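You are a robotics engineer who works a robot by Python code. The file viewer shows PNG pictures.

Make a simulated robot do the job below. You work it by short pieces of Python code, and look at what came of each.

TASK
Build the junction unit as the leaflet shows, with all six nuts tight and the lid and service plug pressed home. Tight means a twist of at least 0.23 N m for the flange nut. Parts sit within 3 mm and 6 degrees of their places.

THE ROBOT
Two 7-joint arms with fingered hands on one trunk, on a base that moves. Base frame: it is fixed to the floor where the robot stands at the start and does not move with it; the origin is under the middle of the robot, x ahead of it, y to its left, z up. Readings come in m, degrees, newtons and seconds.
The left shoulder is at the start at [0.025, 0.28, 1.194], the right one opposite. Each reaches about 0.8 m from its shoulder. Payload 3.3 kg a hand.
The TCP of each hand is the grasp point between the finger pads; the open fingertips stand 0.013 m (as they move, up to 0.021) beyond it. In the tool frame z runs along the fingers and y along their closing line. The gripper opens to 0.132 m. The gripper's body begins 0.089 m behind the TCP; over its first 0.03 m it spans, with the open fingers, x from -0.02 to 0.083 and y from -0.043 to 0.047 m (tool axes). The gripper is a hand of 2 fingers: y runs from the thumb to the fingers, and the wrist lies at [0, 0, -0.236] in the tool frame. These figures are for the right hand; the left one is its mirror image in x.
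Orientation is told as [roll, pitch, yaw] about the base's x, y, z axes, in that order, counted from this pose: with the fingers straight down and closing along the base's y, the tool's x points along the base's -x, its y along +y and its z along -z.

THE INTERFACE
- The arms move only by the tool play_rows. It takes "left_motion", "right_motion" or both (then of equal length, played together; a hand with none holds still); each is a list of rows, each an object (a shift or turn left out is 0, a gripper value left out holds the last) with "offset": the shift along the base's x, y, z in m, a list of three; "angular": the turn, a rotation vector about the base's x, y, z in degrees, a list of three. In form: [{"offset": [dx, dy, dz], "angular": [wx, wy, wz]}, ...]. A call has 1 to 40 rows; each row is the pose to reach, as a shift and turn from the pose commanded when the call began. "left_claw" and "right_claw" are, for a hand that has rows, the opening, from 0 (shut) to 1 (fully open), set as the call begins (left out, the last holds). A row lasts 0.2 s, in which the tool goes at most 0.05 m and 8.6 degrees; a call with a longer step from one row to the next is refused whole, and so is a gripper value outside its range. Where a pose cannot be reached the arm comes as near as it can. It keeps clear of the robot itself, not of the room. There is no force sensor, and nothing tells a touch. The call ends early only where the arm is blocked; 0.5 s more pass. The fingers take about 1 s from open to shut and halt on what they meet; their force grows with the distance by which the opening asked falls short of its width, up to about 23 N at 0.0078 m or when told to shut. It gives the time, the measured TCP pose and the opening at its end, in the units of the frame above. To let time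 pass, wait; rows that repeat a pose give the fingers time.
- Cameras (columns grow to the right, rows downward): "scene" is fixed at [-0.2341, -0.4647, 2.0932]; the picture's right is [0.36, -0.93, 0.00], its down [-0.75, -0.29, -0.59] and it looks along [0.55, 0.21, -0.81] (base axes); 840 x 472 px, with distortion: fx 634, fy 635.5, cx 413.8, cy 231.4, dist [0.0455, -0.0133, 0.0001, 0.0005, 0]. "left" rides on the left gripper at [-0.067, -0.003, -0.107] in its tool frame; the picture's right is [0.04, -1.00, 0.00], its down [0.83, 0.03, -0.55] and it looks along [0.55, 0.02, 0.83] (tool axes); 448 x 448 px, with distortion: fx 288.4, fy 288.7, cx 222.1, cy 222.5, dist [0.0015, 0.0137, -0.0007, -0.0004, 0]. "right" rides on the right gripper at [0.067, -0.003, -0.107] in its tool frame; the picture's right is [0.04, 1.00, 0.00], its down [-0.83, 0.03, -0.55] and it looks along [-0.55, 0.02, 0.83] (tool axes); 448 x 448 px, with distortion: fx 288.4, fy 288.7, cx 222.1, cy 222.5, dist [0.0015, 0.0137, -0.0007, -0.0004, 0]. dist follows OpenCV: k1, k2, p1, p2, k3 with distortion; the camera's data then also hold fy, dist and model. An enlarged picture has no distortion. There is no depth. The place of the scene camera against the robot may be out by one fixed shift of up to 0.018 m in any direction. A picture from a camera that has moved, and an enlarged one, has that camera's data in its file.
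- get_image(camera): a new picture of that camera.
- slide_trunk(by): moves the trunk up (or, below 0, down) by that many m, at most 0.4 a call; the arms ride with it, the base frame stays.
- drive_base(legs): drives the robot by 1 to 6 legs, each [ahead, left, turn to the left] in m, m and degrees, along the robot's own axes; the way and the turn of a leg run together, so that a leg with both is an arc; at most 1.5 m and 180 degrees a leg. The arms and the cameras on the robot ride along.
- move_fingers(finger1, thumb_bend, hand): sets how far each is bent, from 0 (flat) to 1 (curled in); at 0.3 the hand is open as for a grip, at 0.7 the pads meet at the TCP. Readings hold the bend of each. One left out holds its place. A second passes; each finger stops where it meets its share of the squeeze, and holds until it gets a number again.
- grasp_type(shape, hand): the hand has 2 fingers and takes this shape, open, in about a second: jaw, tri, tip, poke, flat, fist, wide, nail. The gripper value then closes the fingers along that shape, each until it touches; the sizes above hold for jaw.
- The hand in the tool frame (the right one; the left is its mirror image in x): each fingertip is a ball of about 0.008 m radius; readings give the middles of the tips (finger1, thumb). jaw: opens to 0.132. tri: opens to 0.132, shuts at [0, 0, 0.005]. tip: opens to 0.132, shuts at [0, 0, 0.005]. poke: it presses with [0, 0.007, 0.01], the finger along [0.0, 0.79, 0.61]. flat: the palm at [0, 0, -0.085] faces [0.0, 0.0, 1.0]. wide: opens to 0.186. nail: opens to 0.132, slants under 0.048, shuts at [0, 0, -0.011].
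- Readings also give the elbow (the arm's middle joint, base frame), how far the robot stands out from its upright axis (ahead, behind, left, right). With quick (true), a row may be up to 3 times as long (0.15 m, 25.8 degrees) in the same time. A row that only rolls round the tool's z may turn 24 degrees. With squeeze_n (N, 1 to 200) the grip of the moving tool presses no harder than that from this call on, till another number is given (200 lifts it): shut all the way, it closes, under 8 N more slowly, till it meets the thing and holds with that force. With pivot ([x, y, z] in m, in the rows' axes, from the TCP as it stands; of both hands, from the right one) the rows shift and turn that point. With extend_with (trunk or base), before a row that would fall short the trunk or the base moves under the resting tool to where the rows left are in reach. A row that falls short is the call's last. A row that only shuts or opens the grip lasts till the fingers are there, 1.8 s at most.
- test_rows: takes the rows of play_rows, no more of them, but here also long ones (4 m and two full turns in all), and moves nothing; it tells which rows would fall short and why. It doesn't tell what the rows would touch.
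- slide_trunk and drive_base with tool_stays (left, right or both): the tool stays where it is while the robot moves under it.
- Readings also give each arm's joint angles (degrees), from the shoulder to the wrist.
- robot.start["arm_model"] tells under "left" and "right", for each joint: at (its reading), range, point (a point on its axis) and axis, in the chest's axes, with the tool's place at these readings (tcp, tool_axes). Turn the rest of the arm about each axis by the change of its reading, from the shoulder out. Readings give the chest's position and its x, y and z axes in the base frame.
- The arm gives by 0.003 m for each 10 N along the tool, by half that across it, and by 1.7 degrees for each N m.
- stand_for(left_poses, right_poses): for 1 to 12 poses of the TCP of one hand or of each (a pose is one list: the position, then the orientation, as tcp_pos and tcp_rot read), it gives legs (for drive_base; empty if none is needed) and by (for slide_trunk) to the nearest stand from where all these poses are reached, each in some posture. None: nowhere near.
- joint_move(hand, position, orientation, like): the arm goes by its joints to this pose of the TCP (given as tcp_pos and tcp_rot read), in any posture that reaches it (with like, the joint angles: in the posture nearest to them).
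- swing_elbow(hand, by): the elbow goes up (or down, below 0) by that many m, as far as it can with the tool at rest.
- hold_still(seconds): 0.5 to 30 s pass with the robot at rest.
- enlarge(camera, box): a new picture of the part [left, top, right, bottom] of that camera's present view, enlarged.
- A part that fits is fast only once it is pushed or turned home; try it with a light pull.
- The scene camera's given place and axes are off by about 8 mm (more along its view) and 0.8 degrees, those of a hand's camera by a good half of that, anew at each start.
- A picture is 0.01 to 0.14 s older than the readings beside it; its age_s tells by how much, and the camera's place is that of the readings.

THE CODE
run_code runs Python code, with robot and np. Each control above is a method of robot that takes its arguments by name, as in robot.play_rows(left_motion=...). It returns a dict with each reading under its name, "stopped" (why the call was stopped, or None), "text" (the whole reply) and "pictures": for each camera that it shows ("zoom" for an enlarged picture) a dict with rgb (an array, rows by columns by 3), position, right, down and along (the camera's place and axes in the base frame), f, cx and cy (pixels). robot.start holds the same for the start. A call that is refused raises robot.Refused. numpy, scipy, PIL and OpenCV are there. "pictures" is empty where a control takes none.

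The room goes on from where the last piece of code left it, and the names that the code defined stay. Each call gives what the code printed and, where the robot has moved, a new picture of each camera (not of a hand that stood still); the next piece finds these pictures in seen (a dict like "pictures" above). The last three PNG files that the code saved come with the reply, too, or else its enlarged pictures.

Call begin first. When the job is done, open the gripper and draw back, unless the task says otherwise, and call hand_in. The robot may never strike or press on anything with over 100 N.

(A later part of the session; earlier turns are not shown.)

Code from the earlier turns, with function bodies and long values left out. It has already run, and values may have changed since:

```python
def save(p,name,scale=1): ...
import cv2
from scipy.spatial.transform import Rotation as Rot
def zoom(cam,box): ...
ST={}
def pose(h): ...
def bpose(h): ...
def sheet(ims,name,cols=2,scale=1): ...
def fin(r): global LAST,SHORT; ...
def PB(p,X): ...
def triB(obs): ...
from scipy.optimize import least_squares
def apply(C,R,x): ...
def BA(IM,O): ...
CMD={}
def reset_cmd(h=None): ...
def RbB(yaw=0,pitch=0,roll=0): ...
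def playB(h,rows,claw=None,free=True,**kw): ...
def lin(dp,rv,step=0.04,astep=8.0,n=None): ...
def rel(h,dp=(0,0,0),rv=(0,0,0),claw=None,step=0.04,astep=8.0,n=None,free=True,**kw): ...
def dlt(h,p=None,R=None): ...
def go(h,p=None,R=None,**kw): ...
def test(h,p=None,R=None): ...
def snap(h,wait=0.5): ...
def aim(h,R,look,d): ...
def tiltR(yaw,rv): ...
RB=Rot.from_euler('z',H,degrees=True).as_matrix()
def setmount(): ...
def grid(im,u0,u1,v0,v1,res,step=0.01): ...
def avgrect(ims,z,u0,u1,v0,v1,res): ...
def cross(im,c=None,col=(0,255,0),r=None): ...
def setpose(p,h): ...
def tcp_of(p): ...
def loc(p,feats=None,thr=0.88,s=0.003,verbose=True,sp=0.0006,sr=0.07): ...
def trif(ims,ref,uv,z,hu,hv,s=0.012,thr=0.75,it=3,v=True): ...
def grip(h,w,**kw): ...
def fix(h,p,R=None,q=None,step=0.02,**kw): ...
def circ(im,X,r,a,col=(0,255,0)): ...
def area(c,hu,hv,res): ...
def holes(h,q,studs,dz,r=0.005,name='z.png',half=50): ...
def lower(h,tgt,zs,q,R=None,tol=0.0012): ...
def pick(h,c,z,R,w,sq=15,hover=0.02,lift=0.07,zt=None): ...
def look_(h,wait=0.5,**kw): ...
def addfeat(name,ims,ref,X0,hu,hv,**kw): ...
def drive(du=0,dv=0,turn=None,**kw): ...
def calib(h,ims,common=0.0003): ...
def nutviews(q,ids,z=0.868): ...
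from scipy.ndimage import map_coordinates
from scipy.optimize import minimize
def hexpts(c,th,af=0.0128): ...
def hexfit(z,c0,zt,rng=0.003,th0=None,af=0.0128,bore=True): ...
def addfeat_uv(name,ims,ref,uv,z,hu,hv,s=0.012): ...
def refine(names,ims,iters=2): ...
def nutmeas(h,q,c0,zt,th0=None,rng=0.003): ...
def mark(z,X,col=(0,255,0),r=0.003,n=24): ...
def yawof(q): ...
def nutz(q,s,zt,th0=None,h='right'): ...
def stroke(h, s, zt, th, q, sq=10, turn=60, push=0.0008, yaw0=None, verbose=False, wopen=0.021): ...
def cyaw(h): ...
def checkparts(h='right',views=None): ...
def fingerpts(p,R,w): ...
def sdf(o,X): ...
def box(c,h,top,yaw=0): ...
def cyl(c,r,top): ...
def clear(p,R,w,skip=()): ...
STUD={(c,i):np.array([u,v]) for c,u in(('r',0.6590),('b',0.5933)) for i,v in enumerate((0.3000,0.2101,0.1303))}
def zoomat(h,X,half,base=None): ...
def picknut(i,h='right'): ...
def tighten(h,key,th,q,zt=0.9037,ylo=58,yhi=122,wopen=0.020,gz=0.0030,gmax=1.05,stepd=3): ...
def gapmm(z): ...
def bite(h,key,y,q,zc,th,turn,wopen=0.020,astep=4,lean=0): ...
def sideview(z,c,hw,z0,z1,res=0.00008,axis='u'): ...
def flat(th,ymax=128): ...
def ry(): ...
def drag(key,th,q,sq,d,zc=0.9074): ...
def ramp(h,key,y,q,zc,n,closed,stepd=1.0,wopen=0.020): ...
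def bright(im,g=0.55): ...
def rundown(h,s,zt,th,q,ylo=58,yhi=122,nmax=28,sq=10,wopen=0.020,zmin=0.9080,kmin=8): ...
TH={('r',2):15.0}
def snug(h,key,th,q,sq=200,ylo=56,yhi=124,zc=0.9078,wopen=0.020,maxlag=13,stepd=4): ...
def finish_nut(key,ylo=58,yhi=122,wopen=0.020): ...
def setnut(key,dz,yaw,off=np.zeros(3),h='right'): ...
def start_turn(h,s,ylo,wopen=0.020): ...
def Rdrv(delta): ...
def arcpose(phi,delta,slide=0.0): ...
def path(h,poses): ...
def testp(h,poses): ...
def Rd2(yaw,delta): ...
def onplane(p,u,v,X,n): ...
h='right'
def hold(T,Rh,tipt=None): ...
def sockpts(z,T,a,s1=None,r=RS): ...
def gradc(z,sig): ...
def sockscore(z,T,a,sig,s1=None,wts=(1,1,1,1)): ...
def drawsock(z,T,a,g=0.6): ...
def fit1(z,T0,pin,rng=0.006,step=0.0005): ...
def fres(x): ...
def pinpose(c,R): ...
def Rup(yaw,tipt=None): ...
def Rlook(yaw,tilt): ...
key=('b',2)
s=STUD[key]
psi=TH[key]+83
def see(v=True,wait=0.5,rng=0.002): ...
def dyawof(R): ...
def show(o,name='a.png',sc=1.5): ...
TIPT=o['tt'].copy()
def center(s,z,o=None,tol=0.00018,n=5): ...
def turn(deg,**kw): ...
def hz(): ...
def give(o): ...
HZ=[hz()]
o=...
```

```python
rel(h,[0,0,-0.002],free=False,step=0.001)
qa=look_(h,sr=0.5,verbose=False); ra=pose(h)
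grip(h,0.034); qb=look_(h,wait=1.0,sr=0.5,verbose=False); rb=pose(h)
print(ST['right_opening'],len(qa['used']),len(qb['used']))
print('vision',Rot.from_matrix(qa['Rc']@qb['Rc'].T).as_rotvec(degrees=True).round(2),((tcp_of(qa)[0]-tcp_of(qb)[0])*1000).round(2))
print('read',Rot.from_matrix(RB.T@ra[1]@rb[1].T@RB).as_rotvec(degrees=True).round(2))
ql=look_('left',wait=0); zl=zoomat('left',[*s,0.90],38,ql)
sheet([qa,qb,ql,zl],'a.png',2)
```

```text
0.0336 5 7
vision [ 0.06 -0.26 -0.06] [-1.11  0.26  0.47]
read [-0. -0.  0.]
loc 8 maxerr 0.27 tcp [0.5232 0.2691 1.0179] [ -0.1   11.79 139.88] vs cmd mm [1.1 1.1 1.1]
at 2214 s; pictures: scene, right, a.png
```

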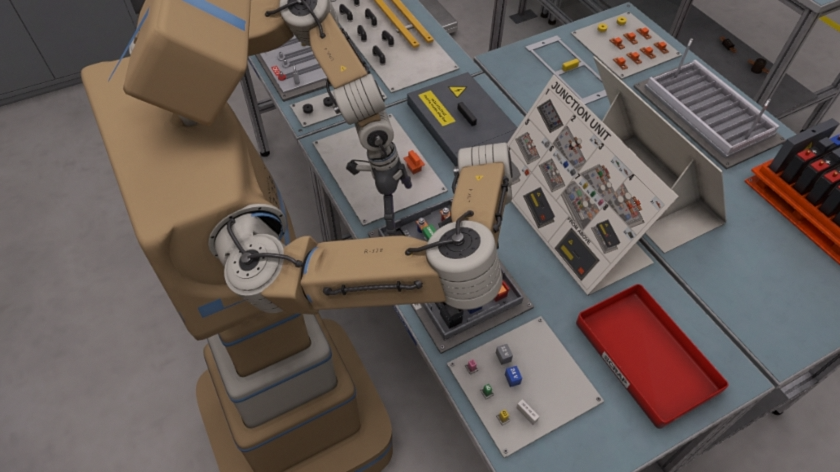

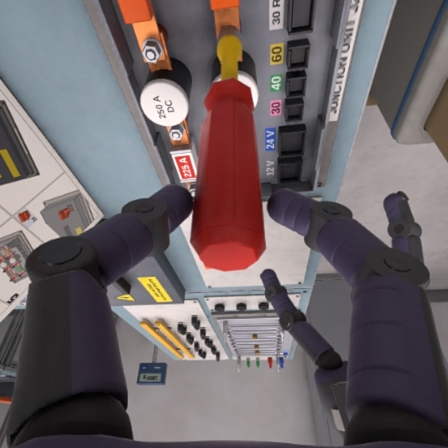

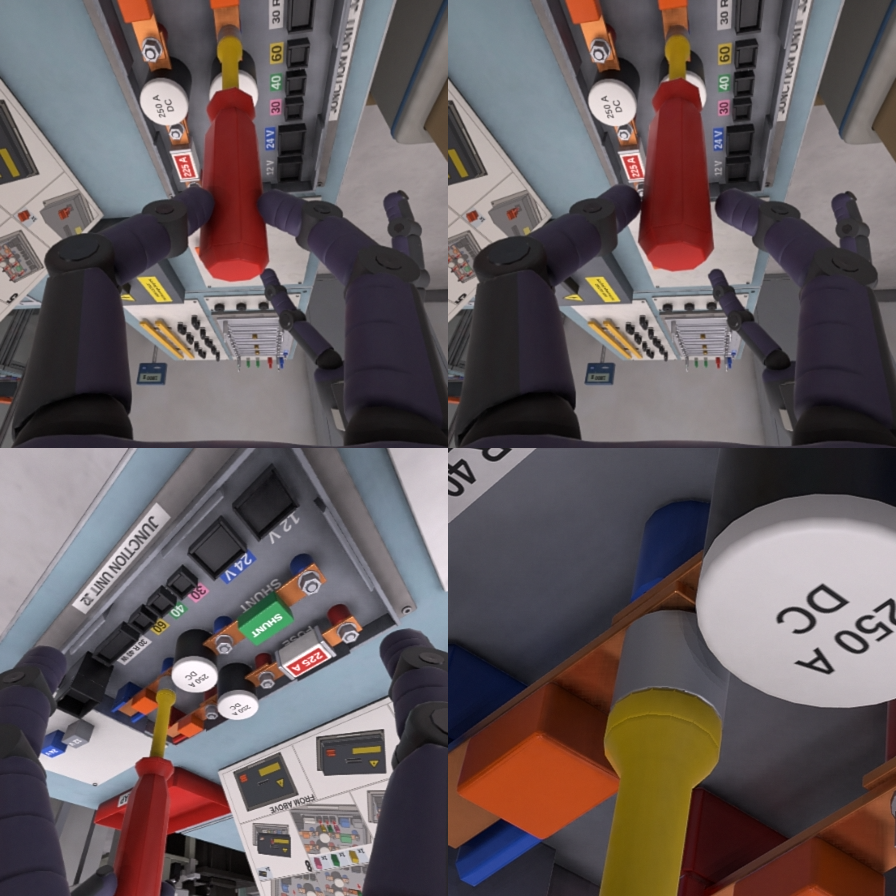

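```python
def ymask(rgb):
    f=rgb.astype(np.float32)+4; y=(np.minimum(f[...,0],f[...,1])-f[...,2])/np.maximum(f[...,0],f[...,1]); return np.clip((y-0.3)/0.25,0,1)
def rmask(rgb):
    f=rgb.astype(np.float32)+4; y=(f[...,0]-np.maximum(f[...,1],f[...,2]))/f[...,0]; return np.clip((y-0.15)/0.2,0,1)
def centerline(z,T,a,ss,r,mask):
    """points (image) on the silhouette's middle line"""
    M=mask(z['rgb']); out=[]
    for s_ in ss:
        X=T+a*s_; e=np.cross(a,X-z['C']); e/=np.linalg.norm(e); w=np.linspace(-r-0.007,r+0.007,240)
        p=PB(z,X+np.outer(w,e))
        if p.min()<1 or p.max()>446: continue
        m=map_coordinates(M,[p[:,1],p[:,0]],order=1)
        from scipy.ndimage import label
        lb,n=label(m>0.5); k=lb[120]
        if k==0: continue
        idx=np.where(lb==k)[0]; wd=w[idx[-1]]-w[idx[0]]
        if idx[0]==0 or idx[-1]==239 or abs(wd/2-r)>0.22*r: continue
        out.append((s_,X+e*(w[idx[0]]+w[idx[-1]])/2,e,wd))
    return out
def drvaxis(T,a,qr,ql,v=True):
    zl=zoomat('left',T+a*0.05,55,ql); zr=zoomat('right',T+a*0.075,60,qr)
    for it in range(3):
        ob=centerline(zl,T,a,np.arange(0.036,0.078,0.004),0.005,ymask); n1=len(ob)
        ob+=centerline(zl,T,a,np.arange(0.019,0.023,0.001),0.0100,ymask); n2=len(ob)
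        ob+=centerline(zr,T,a,np.arange(0.036,0.062,0.004),0.005,ymask); n3=len(ob)
        ob+=centerline(qr,T,a,np.arange(0.125,0.16,0.005),0.0155,rmask); n4=len(ob)
        def f(x):
            T_=T+np.r_[x[:2],0]; a_=np.r_[x[2:],np.sqrt(1-x[2]**2-x[3]**2)]
            return np.r_[[(T_+a_*s_-X)@e for s_,X,e,wd in ob],x[:2]*0.3]/0.0002
        x=least_squares(f,np.r_[0,0,a[:2]],loss='soft_l1',x_scale=[.001,.001,.01,.01]).x
        T=T+np.r_[x[:2],0]; a=np.r_[x[2:],np.sqrt(1-x[2]**2-x[3]**2)]
    if v: print('pts',n1,n2-n1,n3-n2,n4-n3,'T',(T*1000).round(2),'lean',np.degrees(a[:2]).round(2),'maxres',np.abs(f(np.r_[0,0,a[:2]])).max().round(1)*0.2,'w',np.round([o_[3]*1000 for o_ in ob[::4]],1))
    return T,a,zl,zr
T=np.r_[s,0.8937]
T,a,zl,zr=drvaxis(T,np.array([0.0,0,1]),qb,ql)
t,R=tcp_of(qb); print('pinch',t+0.005*R[:,2],'axis at .177',T+0.177*a)
def drawax(z,T,a):
    im=np.ascontiguousarray(z['rgb']).copy()
    for x in PB(z,T+np.outer(np.arange(0,0.206,0.005),a)): cv2.circle(im,(int(round(x[0]*16)),int(round(x[1]*16))),16,(0,255,0),-1,cv2.LINE_AA,4)
    return im
sheet([drawax(z,T,a) for z in [qb,ql,zr,zl]],'a.png')
```

```text
pts 11 4 5 7 T [593.29 129.71 893.7 ] lean [0.26 0.14] maxres 0.13999999999999999 w [11.5 11.3 11.1 19.3 11.8 30.7 31.1]
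pinch [0.5931 0.1299 1.0711] axis at .177 [0.5941 0.1301 1.0707]
at 2214 s; pictures: a.png
```

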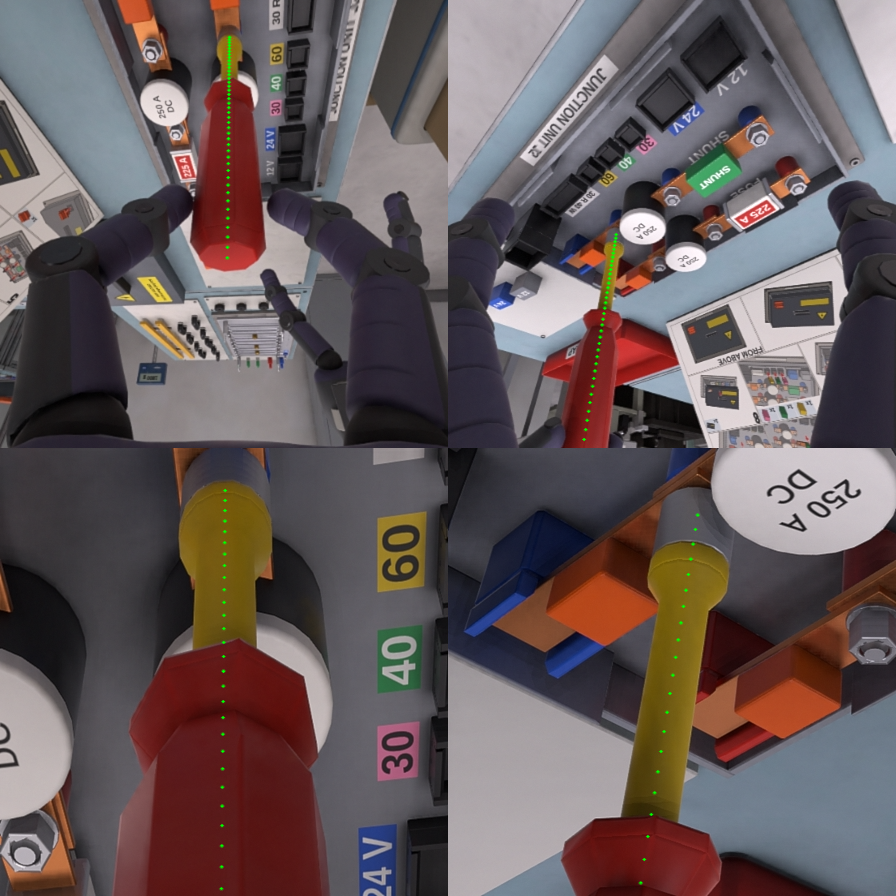

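```python
def octpts(z,X,a,phi,ap,kmax=50):
    """points on the camera-facing edges of an octagon; phi = a facet's normal from +u"""
    e1=np.array([1.,0,0])-a*a[0]; e1/=np.linalg.norm(e1); e2=np.cross(a,e1)
    d=z['C']-X; ac=np.degrees(np.arctan2(d@e2,d@e1)); P=[];N=[];Wt=[]
    for k in range(8):
        an=phi+45*k; da=(an-ac+180)%360-180
        if abs(da)>75: continue
        n=np.cos(np.radians(an))*e1+np.sin(np.radians(an))*e2; t_=np.cross(a,n)
        p=PB(z,X+n*ap+np.outer(np.linspace(-0.9,0.9,12)*ap*0.4142,t_)); tt=p[-1]-p[0]; tt/=np.linalg.norm(tt)
        P.append(p); N.append(np.tile([tt[1],-tt[0]],(12,1))); Wt.append(np.full(12,np.clip((75-abs(da))/15,0,1)))
    return np.concatenate(P),np.concatenate(N),np.concatenate(Wt)
def octfit(z,X0,a,ap=0.015,phi0=None,freeap=False):
    M=rmask(z['rgb']); G={}
    for sig in (3,1.2):
        g=cv2.GaussianBlur(M,(0,0),sig); G[sig]=(cv2.Sobel(g,cv2.CV_32F,1,0),cv2.Sobel(g,cv2.CV_32F,0,1))
    def sc(x,sig):
        P,N,w=octpts(z,X0+np.r_[x[:2]/1e3,0],a,x[2]*5,x[3]/1e3 if freeap else ap); co=[P[:,1],P[:,0]]
        e=np.abs(map_coordinates(G[sig][0],co,order=1)*N[:,0]+map_coordinates(G[sig][1],co,order=1)*N[:,1]); return (e*w).sum()/w.sum()
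    # start: top point of the mask along the view direction
    d=z['C']-X0; d[2]=0; d/=np.linalg.norm(d); e=np.array([-d[1],d[0],0])
    best=max((sc(np.r_[(d*i+e*j)[:2],ph/5,ap*1e3],3),i,j,ph) for i in np.arange(-5,5.1,0.6) for j in np.arange(-1.6,1.7,0.8) for ph in (np.arange(0,45,5.) if phi0 is None else phi0+np.arange(-10,11,5.)))
    x=np.r_[(d*best[1]+e*best[2])[:2],best[3]/5,ap*1e3]; n=4
    for sig in (3,1.2):
        r=minimize(lambda x:-sc(x,sig),x,method='Nelder-Mead',options=dict(initial_simplex=x+np.r_[np.zeros((1,n)),np.eye(n)*0.2],xatol=0.005,fatol=1e-5)); x=r.x
    X=X0+np.r_[x[:2]/1e3,0]; ap_=x[3]/1e3 if freeap else ap
    im=np.ascontiguousarray(bright(z['rgb'],0.7))
    for p in octpts(z,X,a,x[2]*5,ap_)[0]: cv2.circle(im,(int(round(p[0]*16)),int(round(p[1]*16))),16,(0,255,0),-1,cv2.LINE_AA,4)
    return X,x[2]*5,ap_,-r.fun,im
ims=[]
for sc_ in [0.084,0.088,0.092]:
    zc=zoomat('right',T+a*sc_,40,qb); X,phi,ap,scv,im=octfit(zc,T+a*sc_,a,freeap=True); print(sc_,((X-T-a*sc_)*1000).round(2),round(phi,1),round(ap*1000,2),round(scv,2)); ims.append(im)
sheet(ims,'a.png',3)
```

```text
0.084 [0.53 6.16 0.  ] 7.4 15.54 1.86
0.088 [ 0.23  3.7  -0.  ] 7.5 15.15 1.87
0.092 [-0.06  1.28  0.  ] 7.5 14.79 1.87
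at 2214 s; pictures: a.png
```

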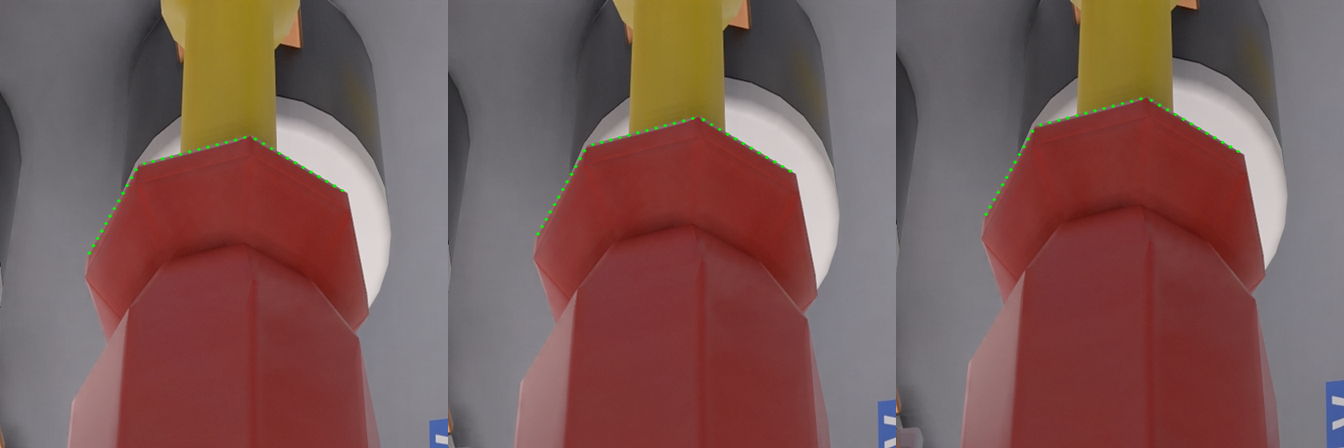

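```python
SC=0.094; AP=0.0146
for k,z in enumerate(HZ):
    if 'C' not in z:
        setpose(z,'right'); m=z['f']/288.4; z['cx']+=(m-1)/2; z['cy']+=(m-1)/2
    X,phi,ap,scv,im=octfit(z,np.r_[s,0.896+SC],np.array([0,0,1.]),AP); t,R=tcp_of(z)
    print(k,'hand yaw %.2f'%dyawof(R),'phi %.2f'%(phi%45),'twist %.2f'%((phi-dyawof(R)+22.5)%45-22.5),((X[:2]-s)*1000).round(2),round(scv,2))
```

```text
0 hand yaw 105.29 phi 15.81 twist 0.52 [-3.12  3.59] 1.91
1 hand yaw 100.70 phi 10.70 twist -0.00 [-2.27  2.37] 1.9
2 hand yaw 95.63 phi 8.71 twist 3.08 [-2.66  2.78] 1.88
3 hand yaw 90.43 phi 6.53 twist 6.09 [-2.12  2.76] 1.89
4 hand yaw 85.29 phi 12.16 twist 16.87 [-1.27  5.77] 1.76
5 hand yaw 80.40 phi 7.31 twist 16.91 [-2.43  7.11] 1.73
at 2214 s; pictures: none, as the robot has not moved
```

```python
def Rt_(psi,tilt=20): return RbB(psi)@Rot.from_euler('y',-tilt,degrees=True).as_matrix()
def pinat(q):
    t,R=tcp_of(q); return t+0.005*R[:,2]
def fixpin(c,R,q,**kw): return fix(h,c-0.005*R[:,2],R,q,free=False,**kw)
grip(h,0.042)
q=look_(h,verbose=False)
cpin=T+a*0.180
fixpin(cpin,Rt_(97.5),q); 
for k in range(3):
    q=look_(h,verbose=False); e=cpin-pinat(q); print(len(q['used']),(e*1000).round(2))
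    if np.abs(e).max()<0.0003: break
    rel(h,e*0.9,free=False)
def hand_(v=True,wait=0.5,phi0=None,zc=None):
    q=look_(h,wait=wait,verbose=False,sr=0.3); t,R=tcp_of(q); X0=np.r_[s,0.8937+SC]
    z=zoomat(h,X0,40,q); X,phi,ap,scv,im=octfit(z,X0,np.array([0,0,1.]),AP,phi0)
    g=Rot.from_matrix(R@CMD[h]['R'].T).as_rotvec(degrees=True); Rr=RB.T@pose(h)[1]; gr=Rot.from_matrix(Rr@CMD[h]['R'].T).as_rotvec(degrees=True)
    tw=(phi-dyawof(R)+22.5)%45-22.5
    if v: print('n%d yaw %.2f phi %.2f tw %.2f'%(len(q['used']),dyawof(R),phi%45,tw),'collar',((X[:2]-s)*1000).round(1),'dp',((t-CMD[h]['p'])*1000).round(1),'give',g.round(2),gr[2].round(2),'op',ST['right_opening'])
    return dict(q=q,phi=phi,tw=tw,g=g,X=X,t=t,R=R,im=im,z=z)
o0=hand_()
grip(h,0,squeeze_n=200); o1=hand_()
OO=[o0,o1]
for k in range(6):
    rel(h,[0,0,-0.002],free=False); OO.append(hand_(phi0=OO[-1]['phi'])); print('   z',OO[-1]['t'][2].round(5),'read',bpose(h)[0][2].round(4))
    if OO[-1]['t'][2]<o1['t'][2]-0.006 or ST['right_opening']<0.025: break
sheet([o_['q'] for o_ in [OO[0],OO[1],OO[-1]]],'a.png',3)
```

```text
4 [ 0.26 -0.46 -0.59]
4 [0.03 0.02 0.26]
n4 yaw 97.21 phi 7.20 tw -0.01 collar [-0.2  0.1] dp [0.7 0.8 0.4] give [-0.11 -0.24 -0.13] -0.1 op 0.0416
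n4 yaw 97.22 phi 7.02 tw -0.20 collar [-0.   0.2] dp [ 0.8  1.  -0.1] give [-0.13 -0.17 -0.11] 0.0 op 0.0264
n4 yaw 97.26 phi 7.06 tw -0.19 collar [ 0.1 -0.1] dp [0.8 0.8 1.1] give [-0.11 -0.12 -0.08] 0.0 op 0.0264
   z 1.0769 read 1.0768
n4 yaw 97.30 phi 7.09 tw -0.21 collar [ 0.6 -0.6] dp [ 1.8 -0.   2.9] give [ 0.03 -0.11 -0.04] -0.03 op 0.0265
   z 1.07663 read 1.076
n4 yaw 97.23 phi 7.18 tw -0.05 collar [0.5 0.1] dp [1.7 1.2 4.6] give [ 0.02 -0.37 -0.1 ] 0.04 op 0.0269
   z 1.07634 read 1.0759
n4 yaw 97.32 phi 7.09 tw -0.23 collar [0.4 0.4] dp [1.5 1.7 6.3] give [-0.17 -0.31 -0.02] -0.03 op 0.0271
   z 1.0761 read 1.0756
n4 yaw 97.35 phi 7.42 tw 0.07 collar [0.5 0.2] dp [1.6 1.4 7.9] give [-0.07 -0.39  0.01] 0.04 op 0.0272
   z 1.0757 read 1.0757
n4 yaw 97.41 phi 7.31 tw -0.10 collar [1.  0.2] dp [2.5 1.6 9.6] give [ 0.1  -0.36  0.07] 0.0 op 0.0274
   z 1.07533 read 1.0758
at 2226 s; pictures: scene, right, a.png
```

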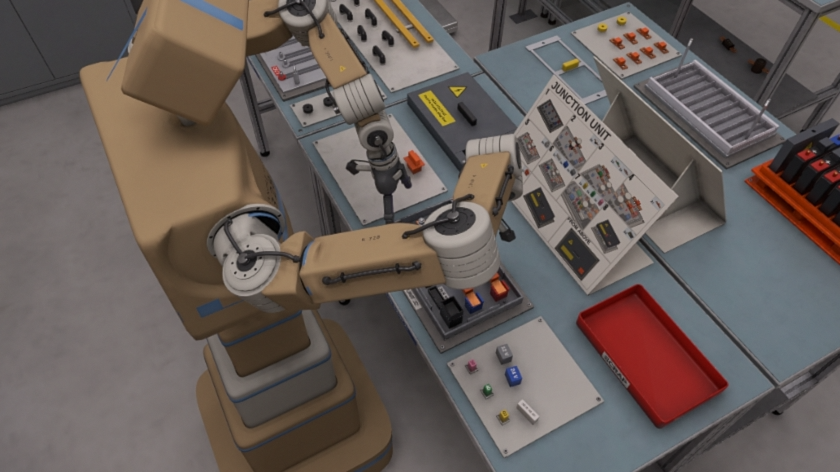

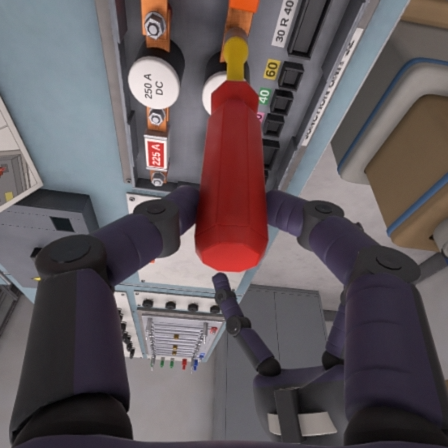

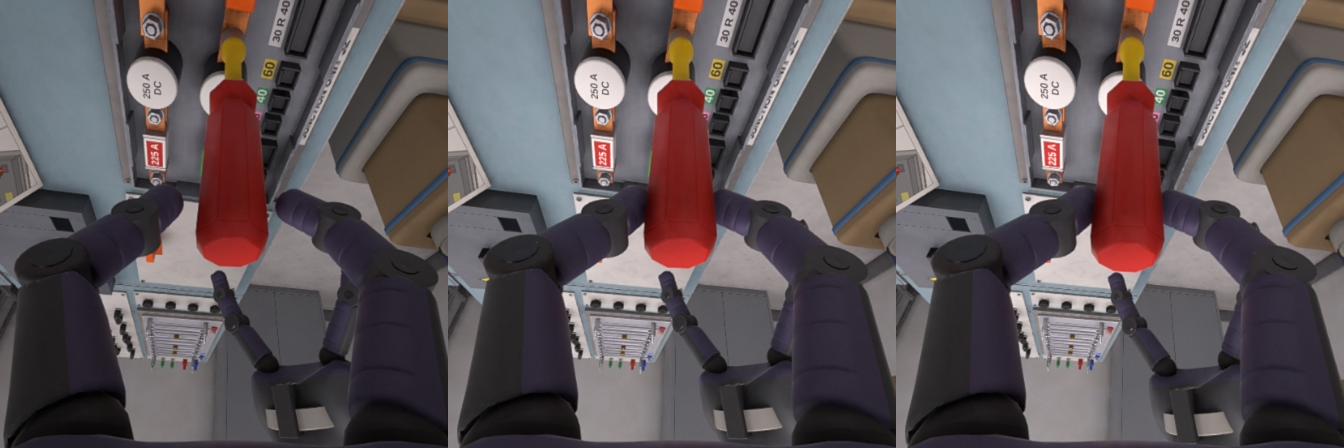

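```python
rel(h,[0,0,0.0115],free=False,step=0.004); o=hand_()
def tighten(n=12,step=3,twmax=9,o=None):
    o=o or hand_(); tw0=o['tw']; L=[o]
    for k in range(n):
        turn(-step); o=hand_(phi0=o['phi']-step/2); L.append(o)
        if o['tw']-tw0>twmax or np.linalg.norm(o['X'][:2]-s)>0.003 or ST['right_opening']<0.0255 or SHORT: break
    return L
L1=tighten(o=o)
sheet([L1[0]['q'],L1[-1]['q'],L1[0]['im'],L1[-1]['im']],'a.png',2)
```

```text
n4 yaw 97.29 phi 7.18 tw -0.11 collar [ 0.2 -0. ] dp [ 1.3  1.1 -0.2] give [-0.28 -0.08 -0.05] -0.06 op 0.0269
n5 yaw 94.58 phi 4.40 tw -0.18 collar [ 0.1 -0. ] dp [ 0.9  0.7 -0. ] give [-0.24 -0.15  0.24] 0.1 op 0.0269
n5 yaw 91.80 phi 2.71 tw 0.91 collar [0.4 0. ] dp [1.4 0.6 0.1] give [-0.15 -0.01  0.46] 0.57 op 0.0268
n6 yaw 88.96 phi 1.94 tw 2.98 collar [0.3 0. ] dp [1.1 0.6 0.1] give [-0.08 -0.01  0.62] 0.44 op 0.0268
n5 yaw 85.96 phi 0.33 tw 4.37 collar [0.2 0.1] dp [0.8 0.7 0.1] give [ 0.   -0.04  0.63] 0.54 op 0.0265
n6 yaw 82.91 phi 42.56 tw 4.64 collar [-0.3  0.1] dp [0.  0.7 0.3] give [ 0.03 -0.2   0.58] 0.54 op 0.0265
n5 yaw 80.02 phi 39.90 tw 4.88 collar [-0.4  0.1] dp [-0.2  0.6  0.3] give [-0.23 -0.09  0.69] 0.7 op 0.0265
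n5 yaw 77.21 phi 37.25 tw 5.04 collar [ 0. -0.] dp [0.4 0.5 0.2] give [-0.15 -0.    0.87] 0.94 op 0.0265
n5 yaw 74.24 phi 34.56 tw 5.32 collar [-0.4  0. ] dp [-0.4  0.5  0.4] give [-0.17 -0.21  0.9 ] 0.9 op 0.0265
n6 yaw 70.90 phi 31.39 tw 5.50 collar [-0.3  0.1] dp [-0.4  0.6  0.4] give [-0.17 -0.24  0.56] 0.57 op 0.0264
n6 yaw 68.08 phi 28.71 tw 5.63 collar [-0.3  0.3] dp [-0.2  1.   0.4] give [-0.02 -0.03  0.75] 0.77 op 0.0264
n6 yaw 65.25 phi 25.99 tw 5.74 collar [-0.2  0.2] dp [-0.1  0.8  0.4] give [ 0.03 -0.09  0.91] 0.9 op 0.0264
n6 yaw 62.31 phi 23.09 tw 5.78 collar [0.2 0.2] dp [0.6 0.9 0.1] give [-0.01 -0.03  0.97] 0.94 op 0.0265
at 2240 s; pictures: scene, right, a.png
```

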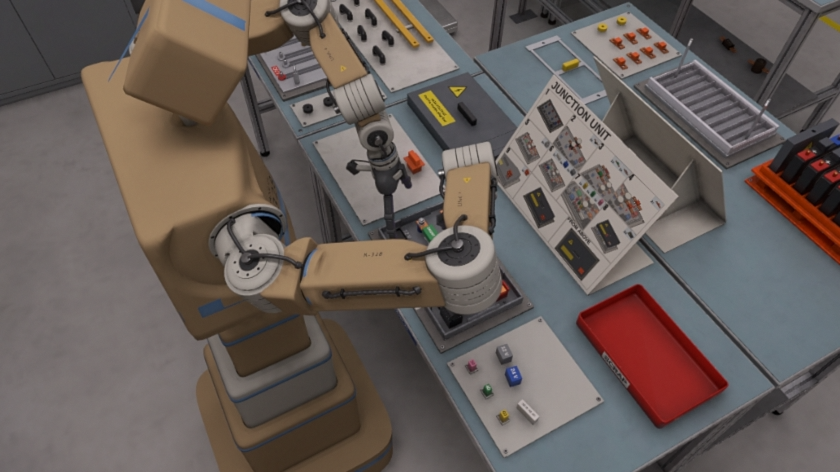

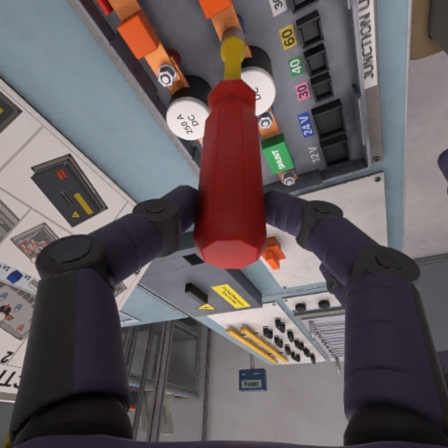

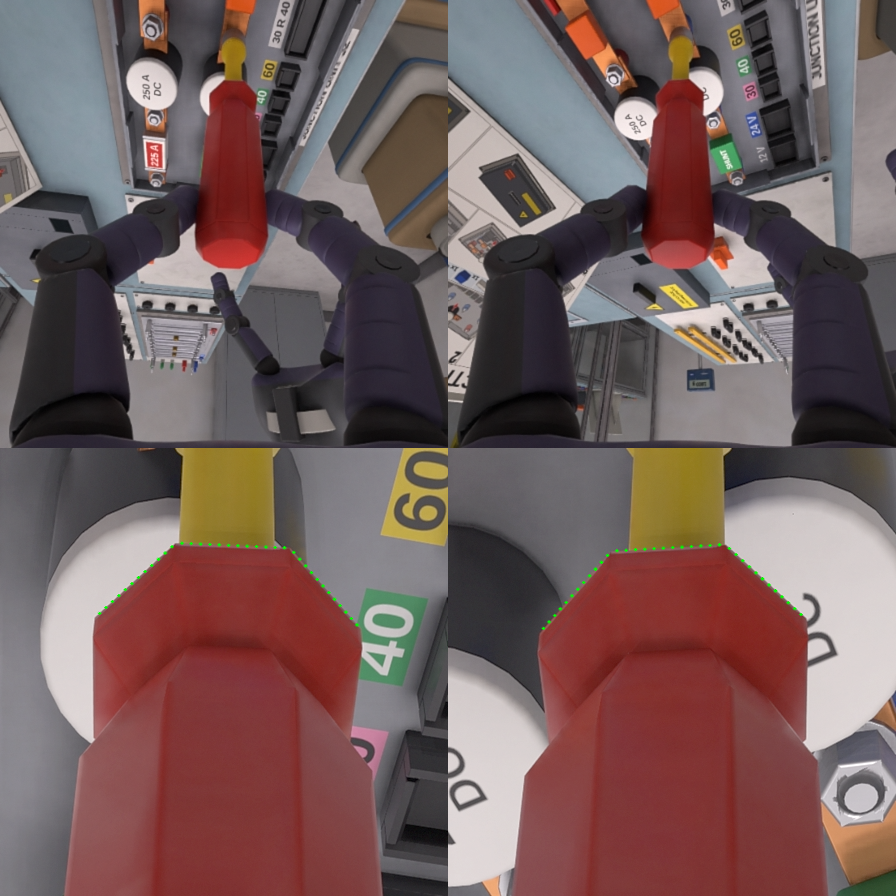

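```python
turn(5); o=hand_(); turn(3); o=hand_()
TIPT=np.array([0.0616,0.0005,0.1735])
rel(h,[0,0,0.012],free=False,step=0.003); rel(h,[0,0,0.018],free=False,step=0.006)
o=see(rng=0.003); show(o,'b.png')
def nutang(key,ql,th0=None):
    s_=STUD[key]; z=zoomat('left',[*s_,0.901],38,ql); c,th,im,sc=hexfit(z,s_,0.9037,th0=th0,rng=0.0012); return th,c,im
ims=[]
for k in STUD:
    th,c,im=nutang(k,o['ql']); print(k,round(TH[k],1),round(th,1),((c-STUD[k])*1000).round(1)); ims.append(im)
sheet(ims,'a.png',3)
```

```text
n6 yaw 66.57 phi 24.09 tw 2.53 collar [0.1 0.2] dp [0.5 0.9 0.3] give [ 0.   -0.09  0.23] 0.2 op 0.0264
n6 yaw 69.40 phi 25.39 tw 0.99 collar [-0.2 -0.1] dp [-0.1  0.2  0.3] give [-0.34  0.03  0.06] -0.06 op 0.0264
n 5 8 T [591.25 131.29 924.49] res 0.09 tool [ 59.7   3.1 173. ] lean [ 0.61 -0.16] yaw 69.36
('r', 0) 39.0 39.4 [-0.3  0. ]
('r', 1) 23.9 22.2 [-0.5  0.4]
('r', 2) 15.0 15.2 [-0.7  0.7]
('b', 0) 38.8 39.8 [-0.2  0.1]
('b', 1) 12.1 13.7 [-0.3  0.7]
('b', 2) 22.4 52.5 [-0.6  0.7]
at 2244 s; pictures: scene, right, b.png, a.png
```

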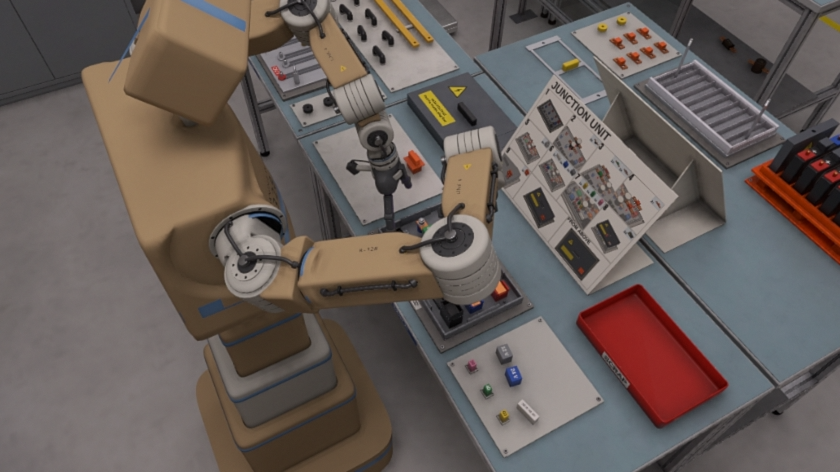

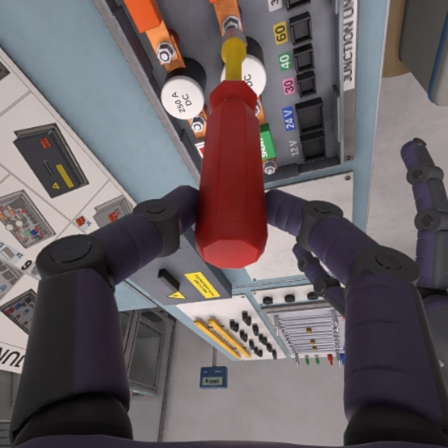

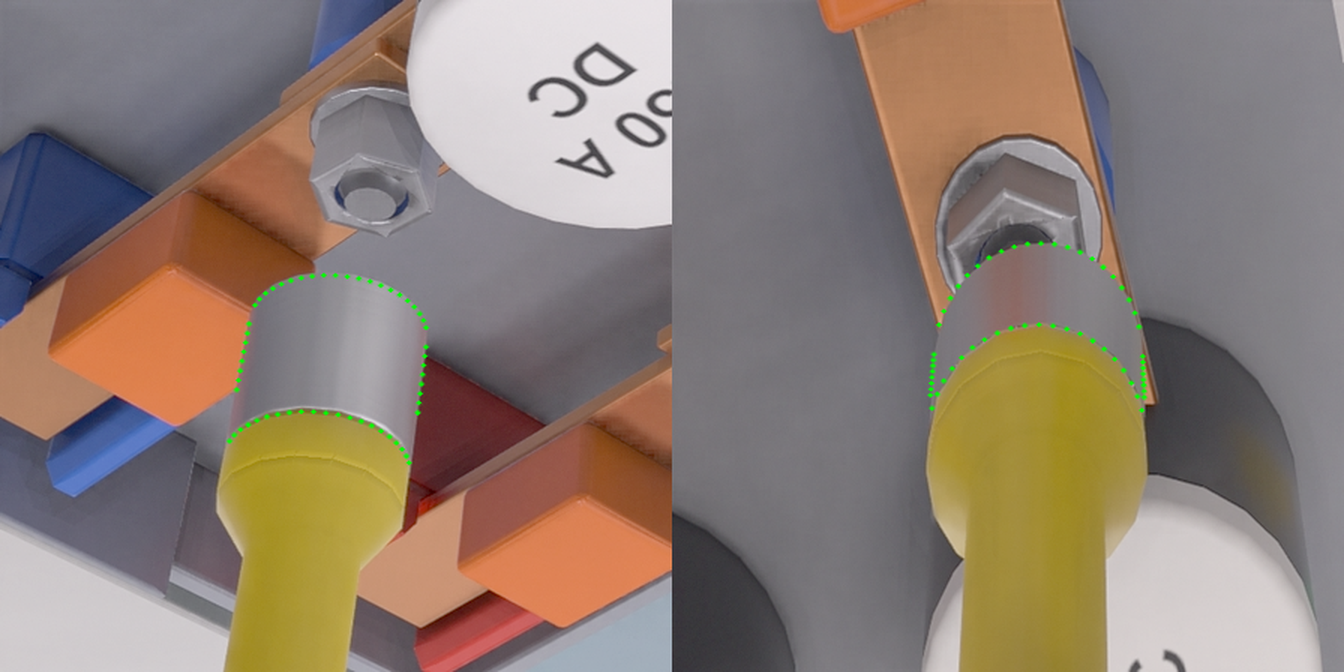

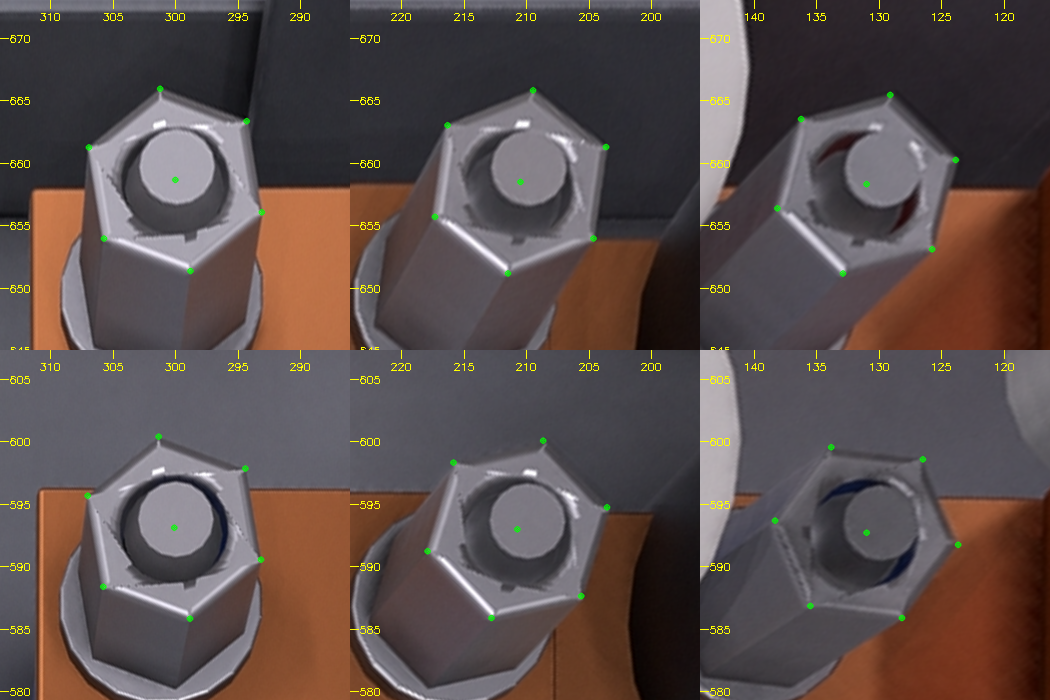

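```python
TH[('b',2)]=52.5; TIPT=o['tt'].copy(); TW0=0.9
BIAS=np.array([-0.0003,0.0003])
def engage(key,psi=None):
    global s,TIPT
    s=STUD[key]
    if psi is None:
        psi=TH[key]+23-TW0; psi+=60*np.floor((126-psi)/60)
    c=CMD[h]; Tn=c['p']+c['R']@TIPT
    if Tn[2]<0.928: rel(h,[0,0,0.93-Tn[2]],free=False,step=0.01)
    R=Rup(psi); go(h,hold([*s,0.93],R),R,step=0.02,astep=6)
    if SHORT: return False
    go(h,hold([*s,0.915],R),R,step=0.008,free=False)
    o=see(rng=0.003); TIPT=o['tt'].copy()
    if o['res']>0.5: show(o); return False
    o=center(s+BIAS,0.9065,o,tol=0.00022)
    if np.abs(o['T'][:2]-s-BIAS).max()>0.0005: show(o); return False
    rel(h,[0,0,-0.0052],free=False,step=0.002); o=see(); show(o,'e.png',1)
    if o['T'][2]>0.9024: print('not in'); return False
    rel(h,[0,0,0.8955-o['T'][2]],free=False,step=0.002); o=see(); show(o,'e.png',1)
    return o['T'][2]<0.897
def tight2(twgoal=5.8,n=24,step=3,ymin=22):
    o=hand_(); tw0=o['tw']; L=[o]
    for k in range(n):
        turn(-step); o=hand_(phi0=o['phi']-step/2,v=False); L.append(o)
        print('(%.0f tw %.1f g %.2f)'%(dyawof(o['R']),o['tw']-tw0,o['g'][2]-L[0]['g'][2]),end=' ')
        bad=np.linalg.norm(o['X'][:2]-L[0]['X'][:2])>0.002 or ST['right_opening']<0.0255 or SHORT
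        if bad: print('BAD',o['X'],ST['right_opening'])
        if o['tw']-tw0>twgoal or bad or dyawof(CMD[h]['R'])<ymin: break
    print(); return L
def disengage(key):
    global TW0,TIPT
    turn(5); turn(4); o=hand_(); TW0=o['tw']
    rel(h,[0,0,0.012],free=False,step=0.003); rel(h,[0,0,0.022],free=False,step=0.006)
    o=see(rng=0.003); TIPT=o['tt'].copy()
    th,c,im=nutang(key,o['ql']); print(key,'nut %.1f -> %.1f, turned %.1f'%(TH[key],th,(TH[key]-th)%60)); TH[key]=th; save(im,'n.png')
key=('r',2)
if engage(key):
    L=tight2(); disengage(key)
```

```text
n 4 8 T [659.48 131.47 914.75] res 0.12 tool [ 59.8   3.  173.1] lean [-0.04  0.16] yaw 96.89
n 4 8 T [658.89 130.81 906.53] res 0.19 tool [ 59.8   3.  173.3] lean [-0.01  0.15] yaw 96.88
n 4 8 T [659.18 130.57 900.91] res 0.16 tool [ 59.8   3.2 173.7] lean [0.03 0.13] yaw 96.89
n 5 8 T [659.21 130.63 895.99] res 0.29 tool [ 59.6   3.3 173.5] lean [0.08 0.09] yaw 96.94
n5 yaw 96.94 phi 8.15 tw 1.22 collar [-0.2  1.4] dp [1.  1.5 0.3] give [-0.14 -0.05  0.  ] -0.05 op 0.0265
(94 tw -0.2 g 0.01) (91 tw 0.2 g 0.09) (88 tw 2.1 g 0.40) (85 tw 4.0 g 0.43) (82 tw 4.3 g 0.13) (79 tw 4.8 g 0.23) (76 tw 4.8 g 0.33) (73 tw 5.0 g 0.20) (70 tw 5.0 g 0.34) (67 tw 5.3 g 0.27) (64 tw 5.5 g 0.15) (61 tw 5.7 g 0.39) (58 tw 6.1 g 0.42) 
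n5 yaw 67.05 phi 24.02 tw 1.97 collar [-1.1  1.1] dp [-1.   1.1 -0.1] give [0.13 0.26 0.12] 0.18 op 0.0266
n 5 8 T [658.   130.47 929.29] res 0.2 tool [ 59.4   1.7 174.3] lean [-0.25 -0.11] yaw 67.01
('r', 2) nut 15.0 -> 51.3, turned 23.7
at 2272 s; pictures: scene, right, e.png, n.png
```

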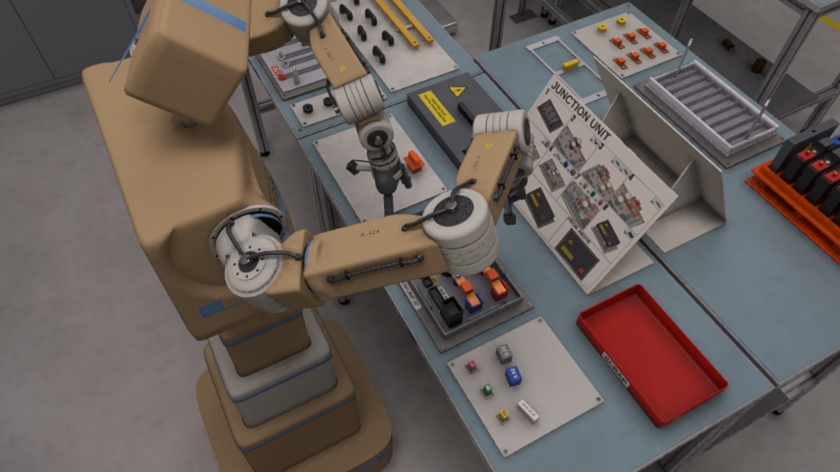

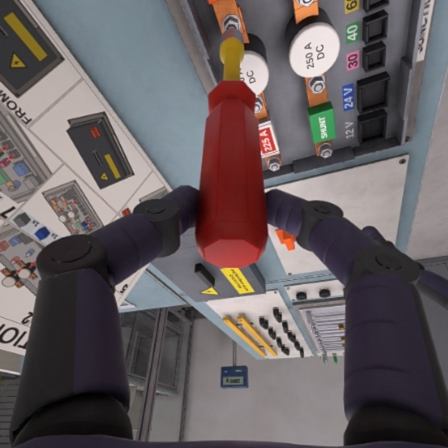

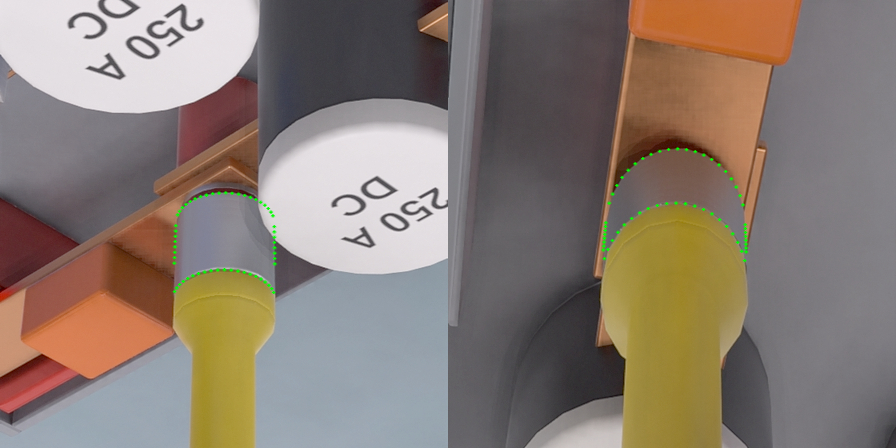

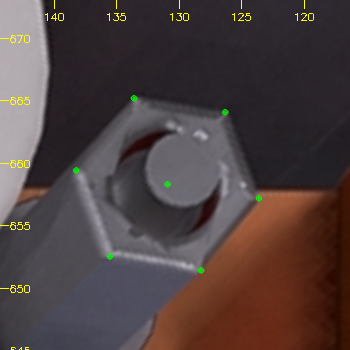

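```python
def regrip():
    global TW0
    rel(h,[0,0,-0.0018],free=False,step=0.001)
    grip(h,0.040); o=hand_()
    psi=dyawof(o['R'])+o['tw']; c=np.r_[o['X'][:2]+(o['X'][:2]-s)*0.0,0.8937+0.180]
    if np.linalg.norm(o['X'][:2]-s)>0.002: print('leaning'); c[:2]=s+(o['X'][:2]-s)*1.9
    else: c[:2]=s
    fixpin(c,Rt_(psi),o['q'])
    for k in range(3):
        q=look_(h,verbose=False); e=c-pinat(q)
        if np.abs(e).max()<0.0004: break
        rel(h,e*0.9,free=False)
    grip(h,0,squeeze_n=200); TW0=0
key=('b',1)
if engage(key):
    regrip(); L=tight2(twgoal=7.4); sheet([L[0]['q'],L[-1]['q']],'a.png')
```

```text
n 3 8 T [594.02 209.28 916.03] res 0.15 tool [ 59.3   1.5 173. ] lean [0.04 0.27] yaw 92.98
n 3 8 T [592.05 209.63 906.39] res 0.01 tool [ 59.2   1.4 173.7] lean [-0.07  0.1 ] yaw 92.86
n 3 8 T [592.59 210.82 906.62] res 0.08 tool [ 59.3   1.4 173.4] lean [-0.01  0.16] yaw 92.94
n 3 8 T [593.24 210.9  906.99] res 0.08 tool [ 59.2   1.4 173.3] lean [-0.01  0.15] yaw 92.94
n 3 8 T [593.19 210.95 906.95] res 0.1 tool [ 59.2   1.5 173.3] lean [-0.    0.16] yaw 92.95
n 3 8 T [592.49 210.01 906.08] res 0.04 tool [ 59.2   1.4 173.5] lean [-0.06  0.18] yaw 92.85
at 2279 s; pictures: scene, right, a.png
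```

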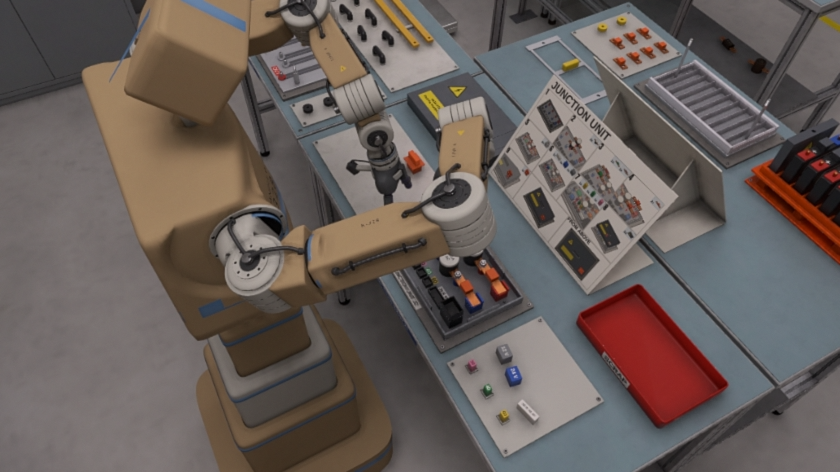

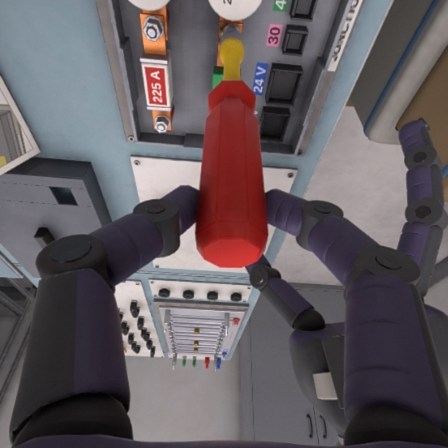

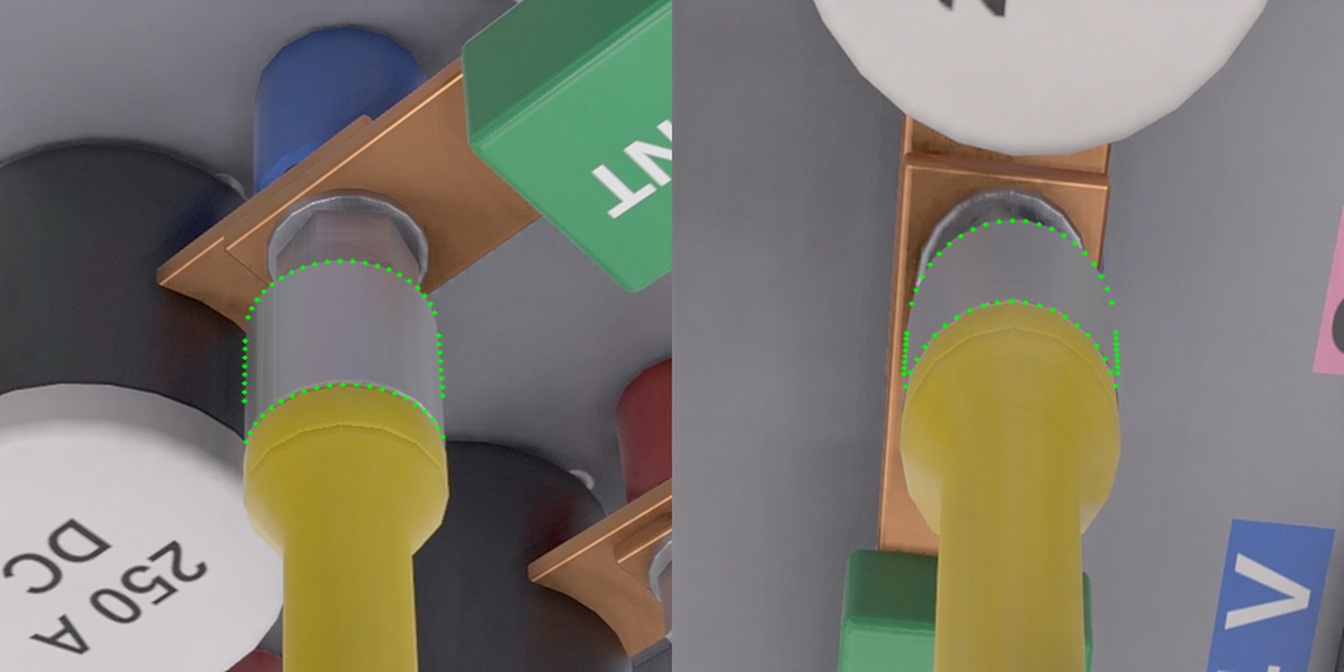

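```python
def sink():
    rel(h,[0,0,-0.0052],free=False,step=0.002); o=see(); show(o,'e.png',1)
    if o['T'][2]>0.9024:
        print('not in'); 
        rel(h,np.r_[(s+BIAS-o['T'][:2])*1.0,0],free=False); o=see(); show(o,'e.png',1)
        if o['T'][2]>0.9024: return False
    rel(h,[0,0,0.8955-o['T'][2]],free=False,step=0.002); o=see(); show(o,'e.png',1)
    return o['T'][2]<0.897
def engage(key,psi=None):
    global s,TIPT
    s=STUD[key]
    if psi is None:
        psi=TH[key]+23-TW0; psi+=60*np.floor((126-psi)/60)
    c=CMD[h]; Tn=c['p']+c['R']@TIPT
    if Tn[2]<0.928: rel(h,[0,0,0.93-Tn[2]],free=False,step=0.01)
    R=Rup(psi); go(h,hold([*s,0.93],R),R,step=0.02,astep=6)
    if SHORT: return False
    go(h,hold([*s,0.915],R),R,step=0.008,free=False)
    o=see(rng=0.003); TIPT=o['tt'].copy()
    if o['res']>0.5: show(o); return False
    o=center(s+BIAS,0.9065,o,tol=0.00035,n=4)
    if np.abs(o['T'][:2]-s-BIAS).max()>0.0008: show(o); return False
    return sink()
if sink():
    regrip(); L=tight2(twgoal=7.4); sheet([L[0]['q'],L[-1]['q']],'a.png')
```

```text
n 3 8 T [593.08 210.54 900.78] res 0.14 tool [ 59.3   1.4 173.5] lean [-0.    0.19] yaw 92.93
n 3 8 T [592.87 210.43 896.15] res 0.13 tool [ 59.3   1.1 173.6] lean [-0.11  0.13] yaw 92.90
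n3 yaw 92.82 phi 4.61 tw 1.79 collar [-0.5  0.4] dp [-1.6  0.5  0.9] give [-0.24 -0.03 -0.26] -0.3 op 0.0419
n2 yaw 94.81 phi 4.78 tw -0.03 collar [-0.2  0.2] dp [-0.6 -0.1  0.6] give [-0.23 -0.19 -0.06] -0.1 op 0.0274
(92 tw -0.0 g 0.20) (89 tw 0.8 g 0.43) (86 tw 2.7 g 0.40) (84 tw 4.5 g 0.71) (81 tw 4.7 g 0.82) (78 tw 5.1 g 0.91) (75 tw 5.2 g 1.00) (72 tw 5.4 g 0.88) (69 tw 5.5 g 1.03) (66 tw 5.9 g 0.92) (63 tw 6.2 g 0.99) (60 tw 6.1 g 0.99) (57 tw 6.6 g 1.12) (54 tw 6.9 g 1.10) (51 tw 7.3 g 1.04) (48 tw 7.3 g 0.94) (45 tw 7.3 g 1.27) (42 tw 7.4 g 0.85) (39 tw 7.9 g 1.08)
at 2309 s; pictures: scene, right, e.png, a.png
```

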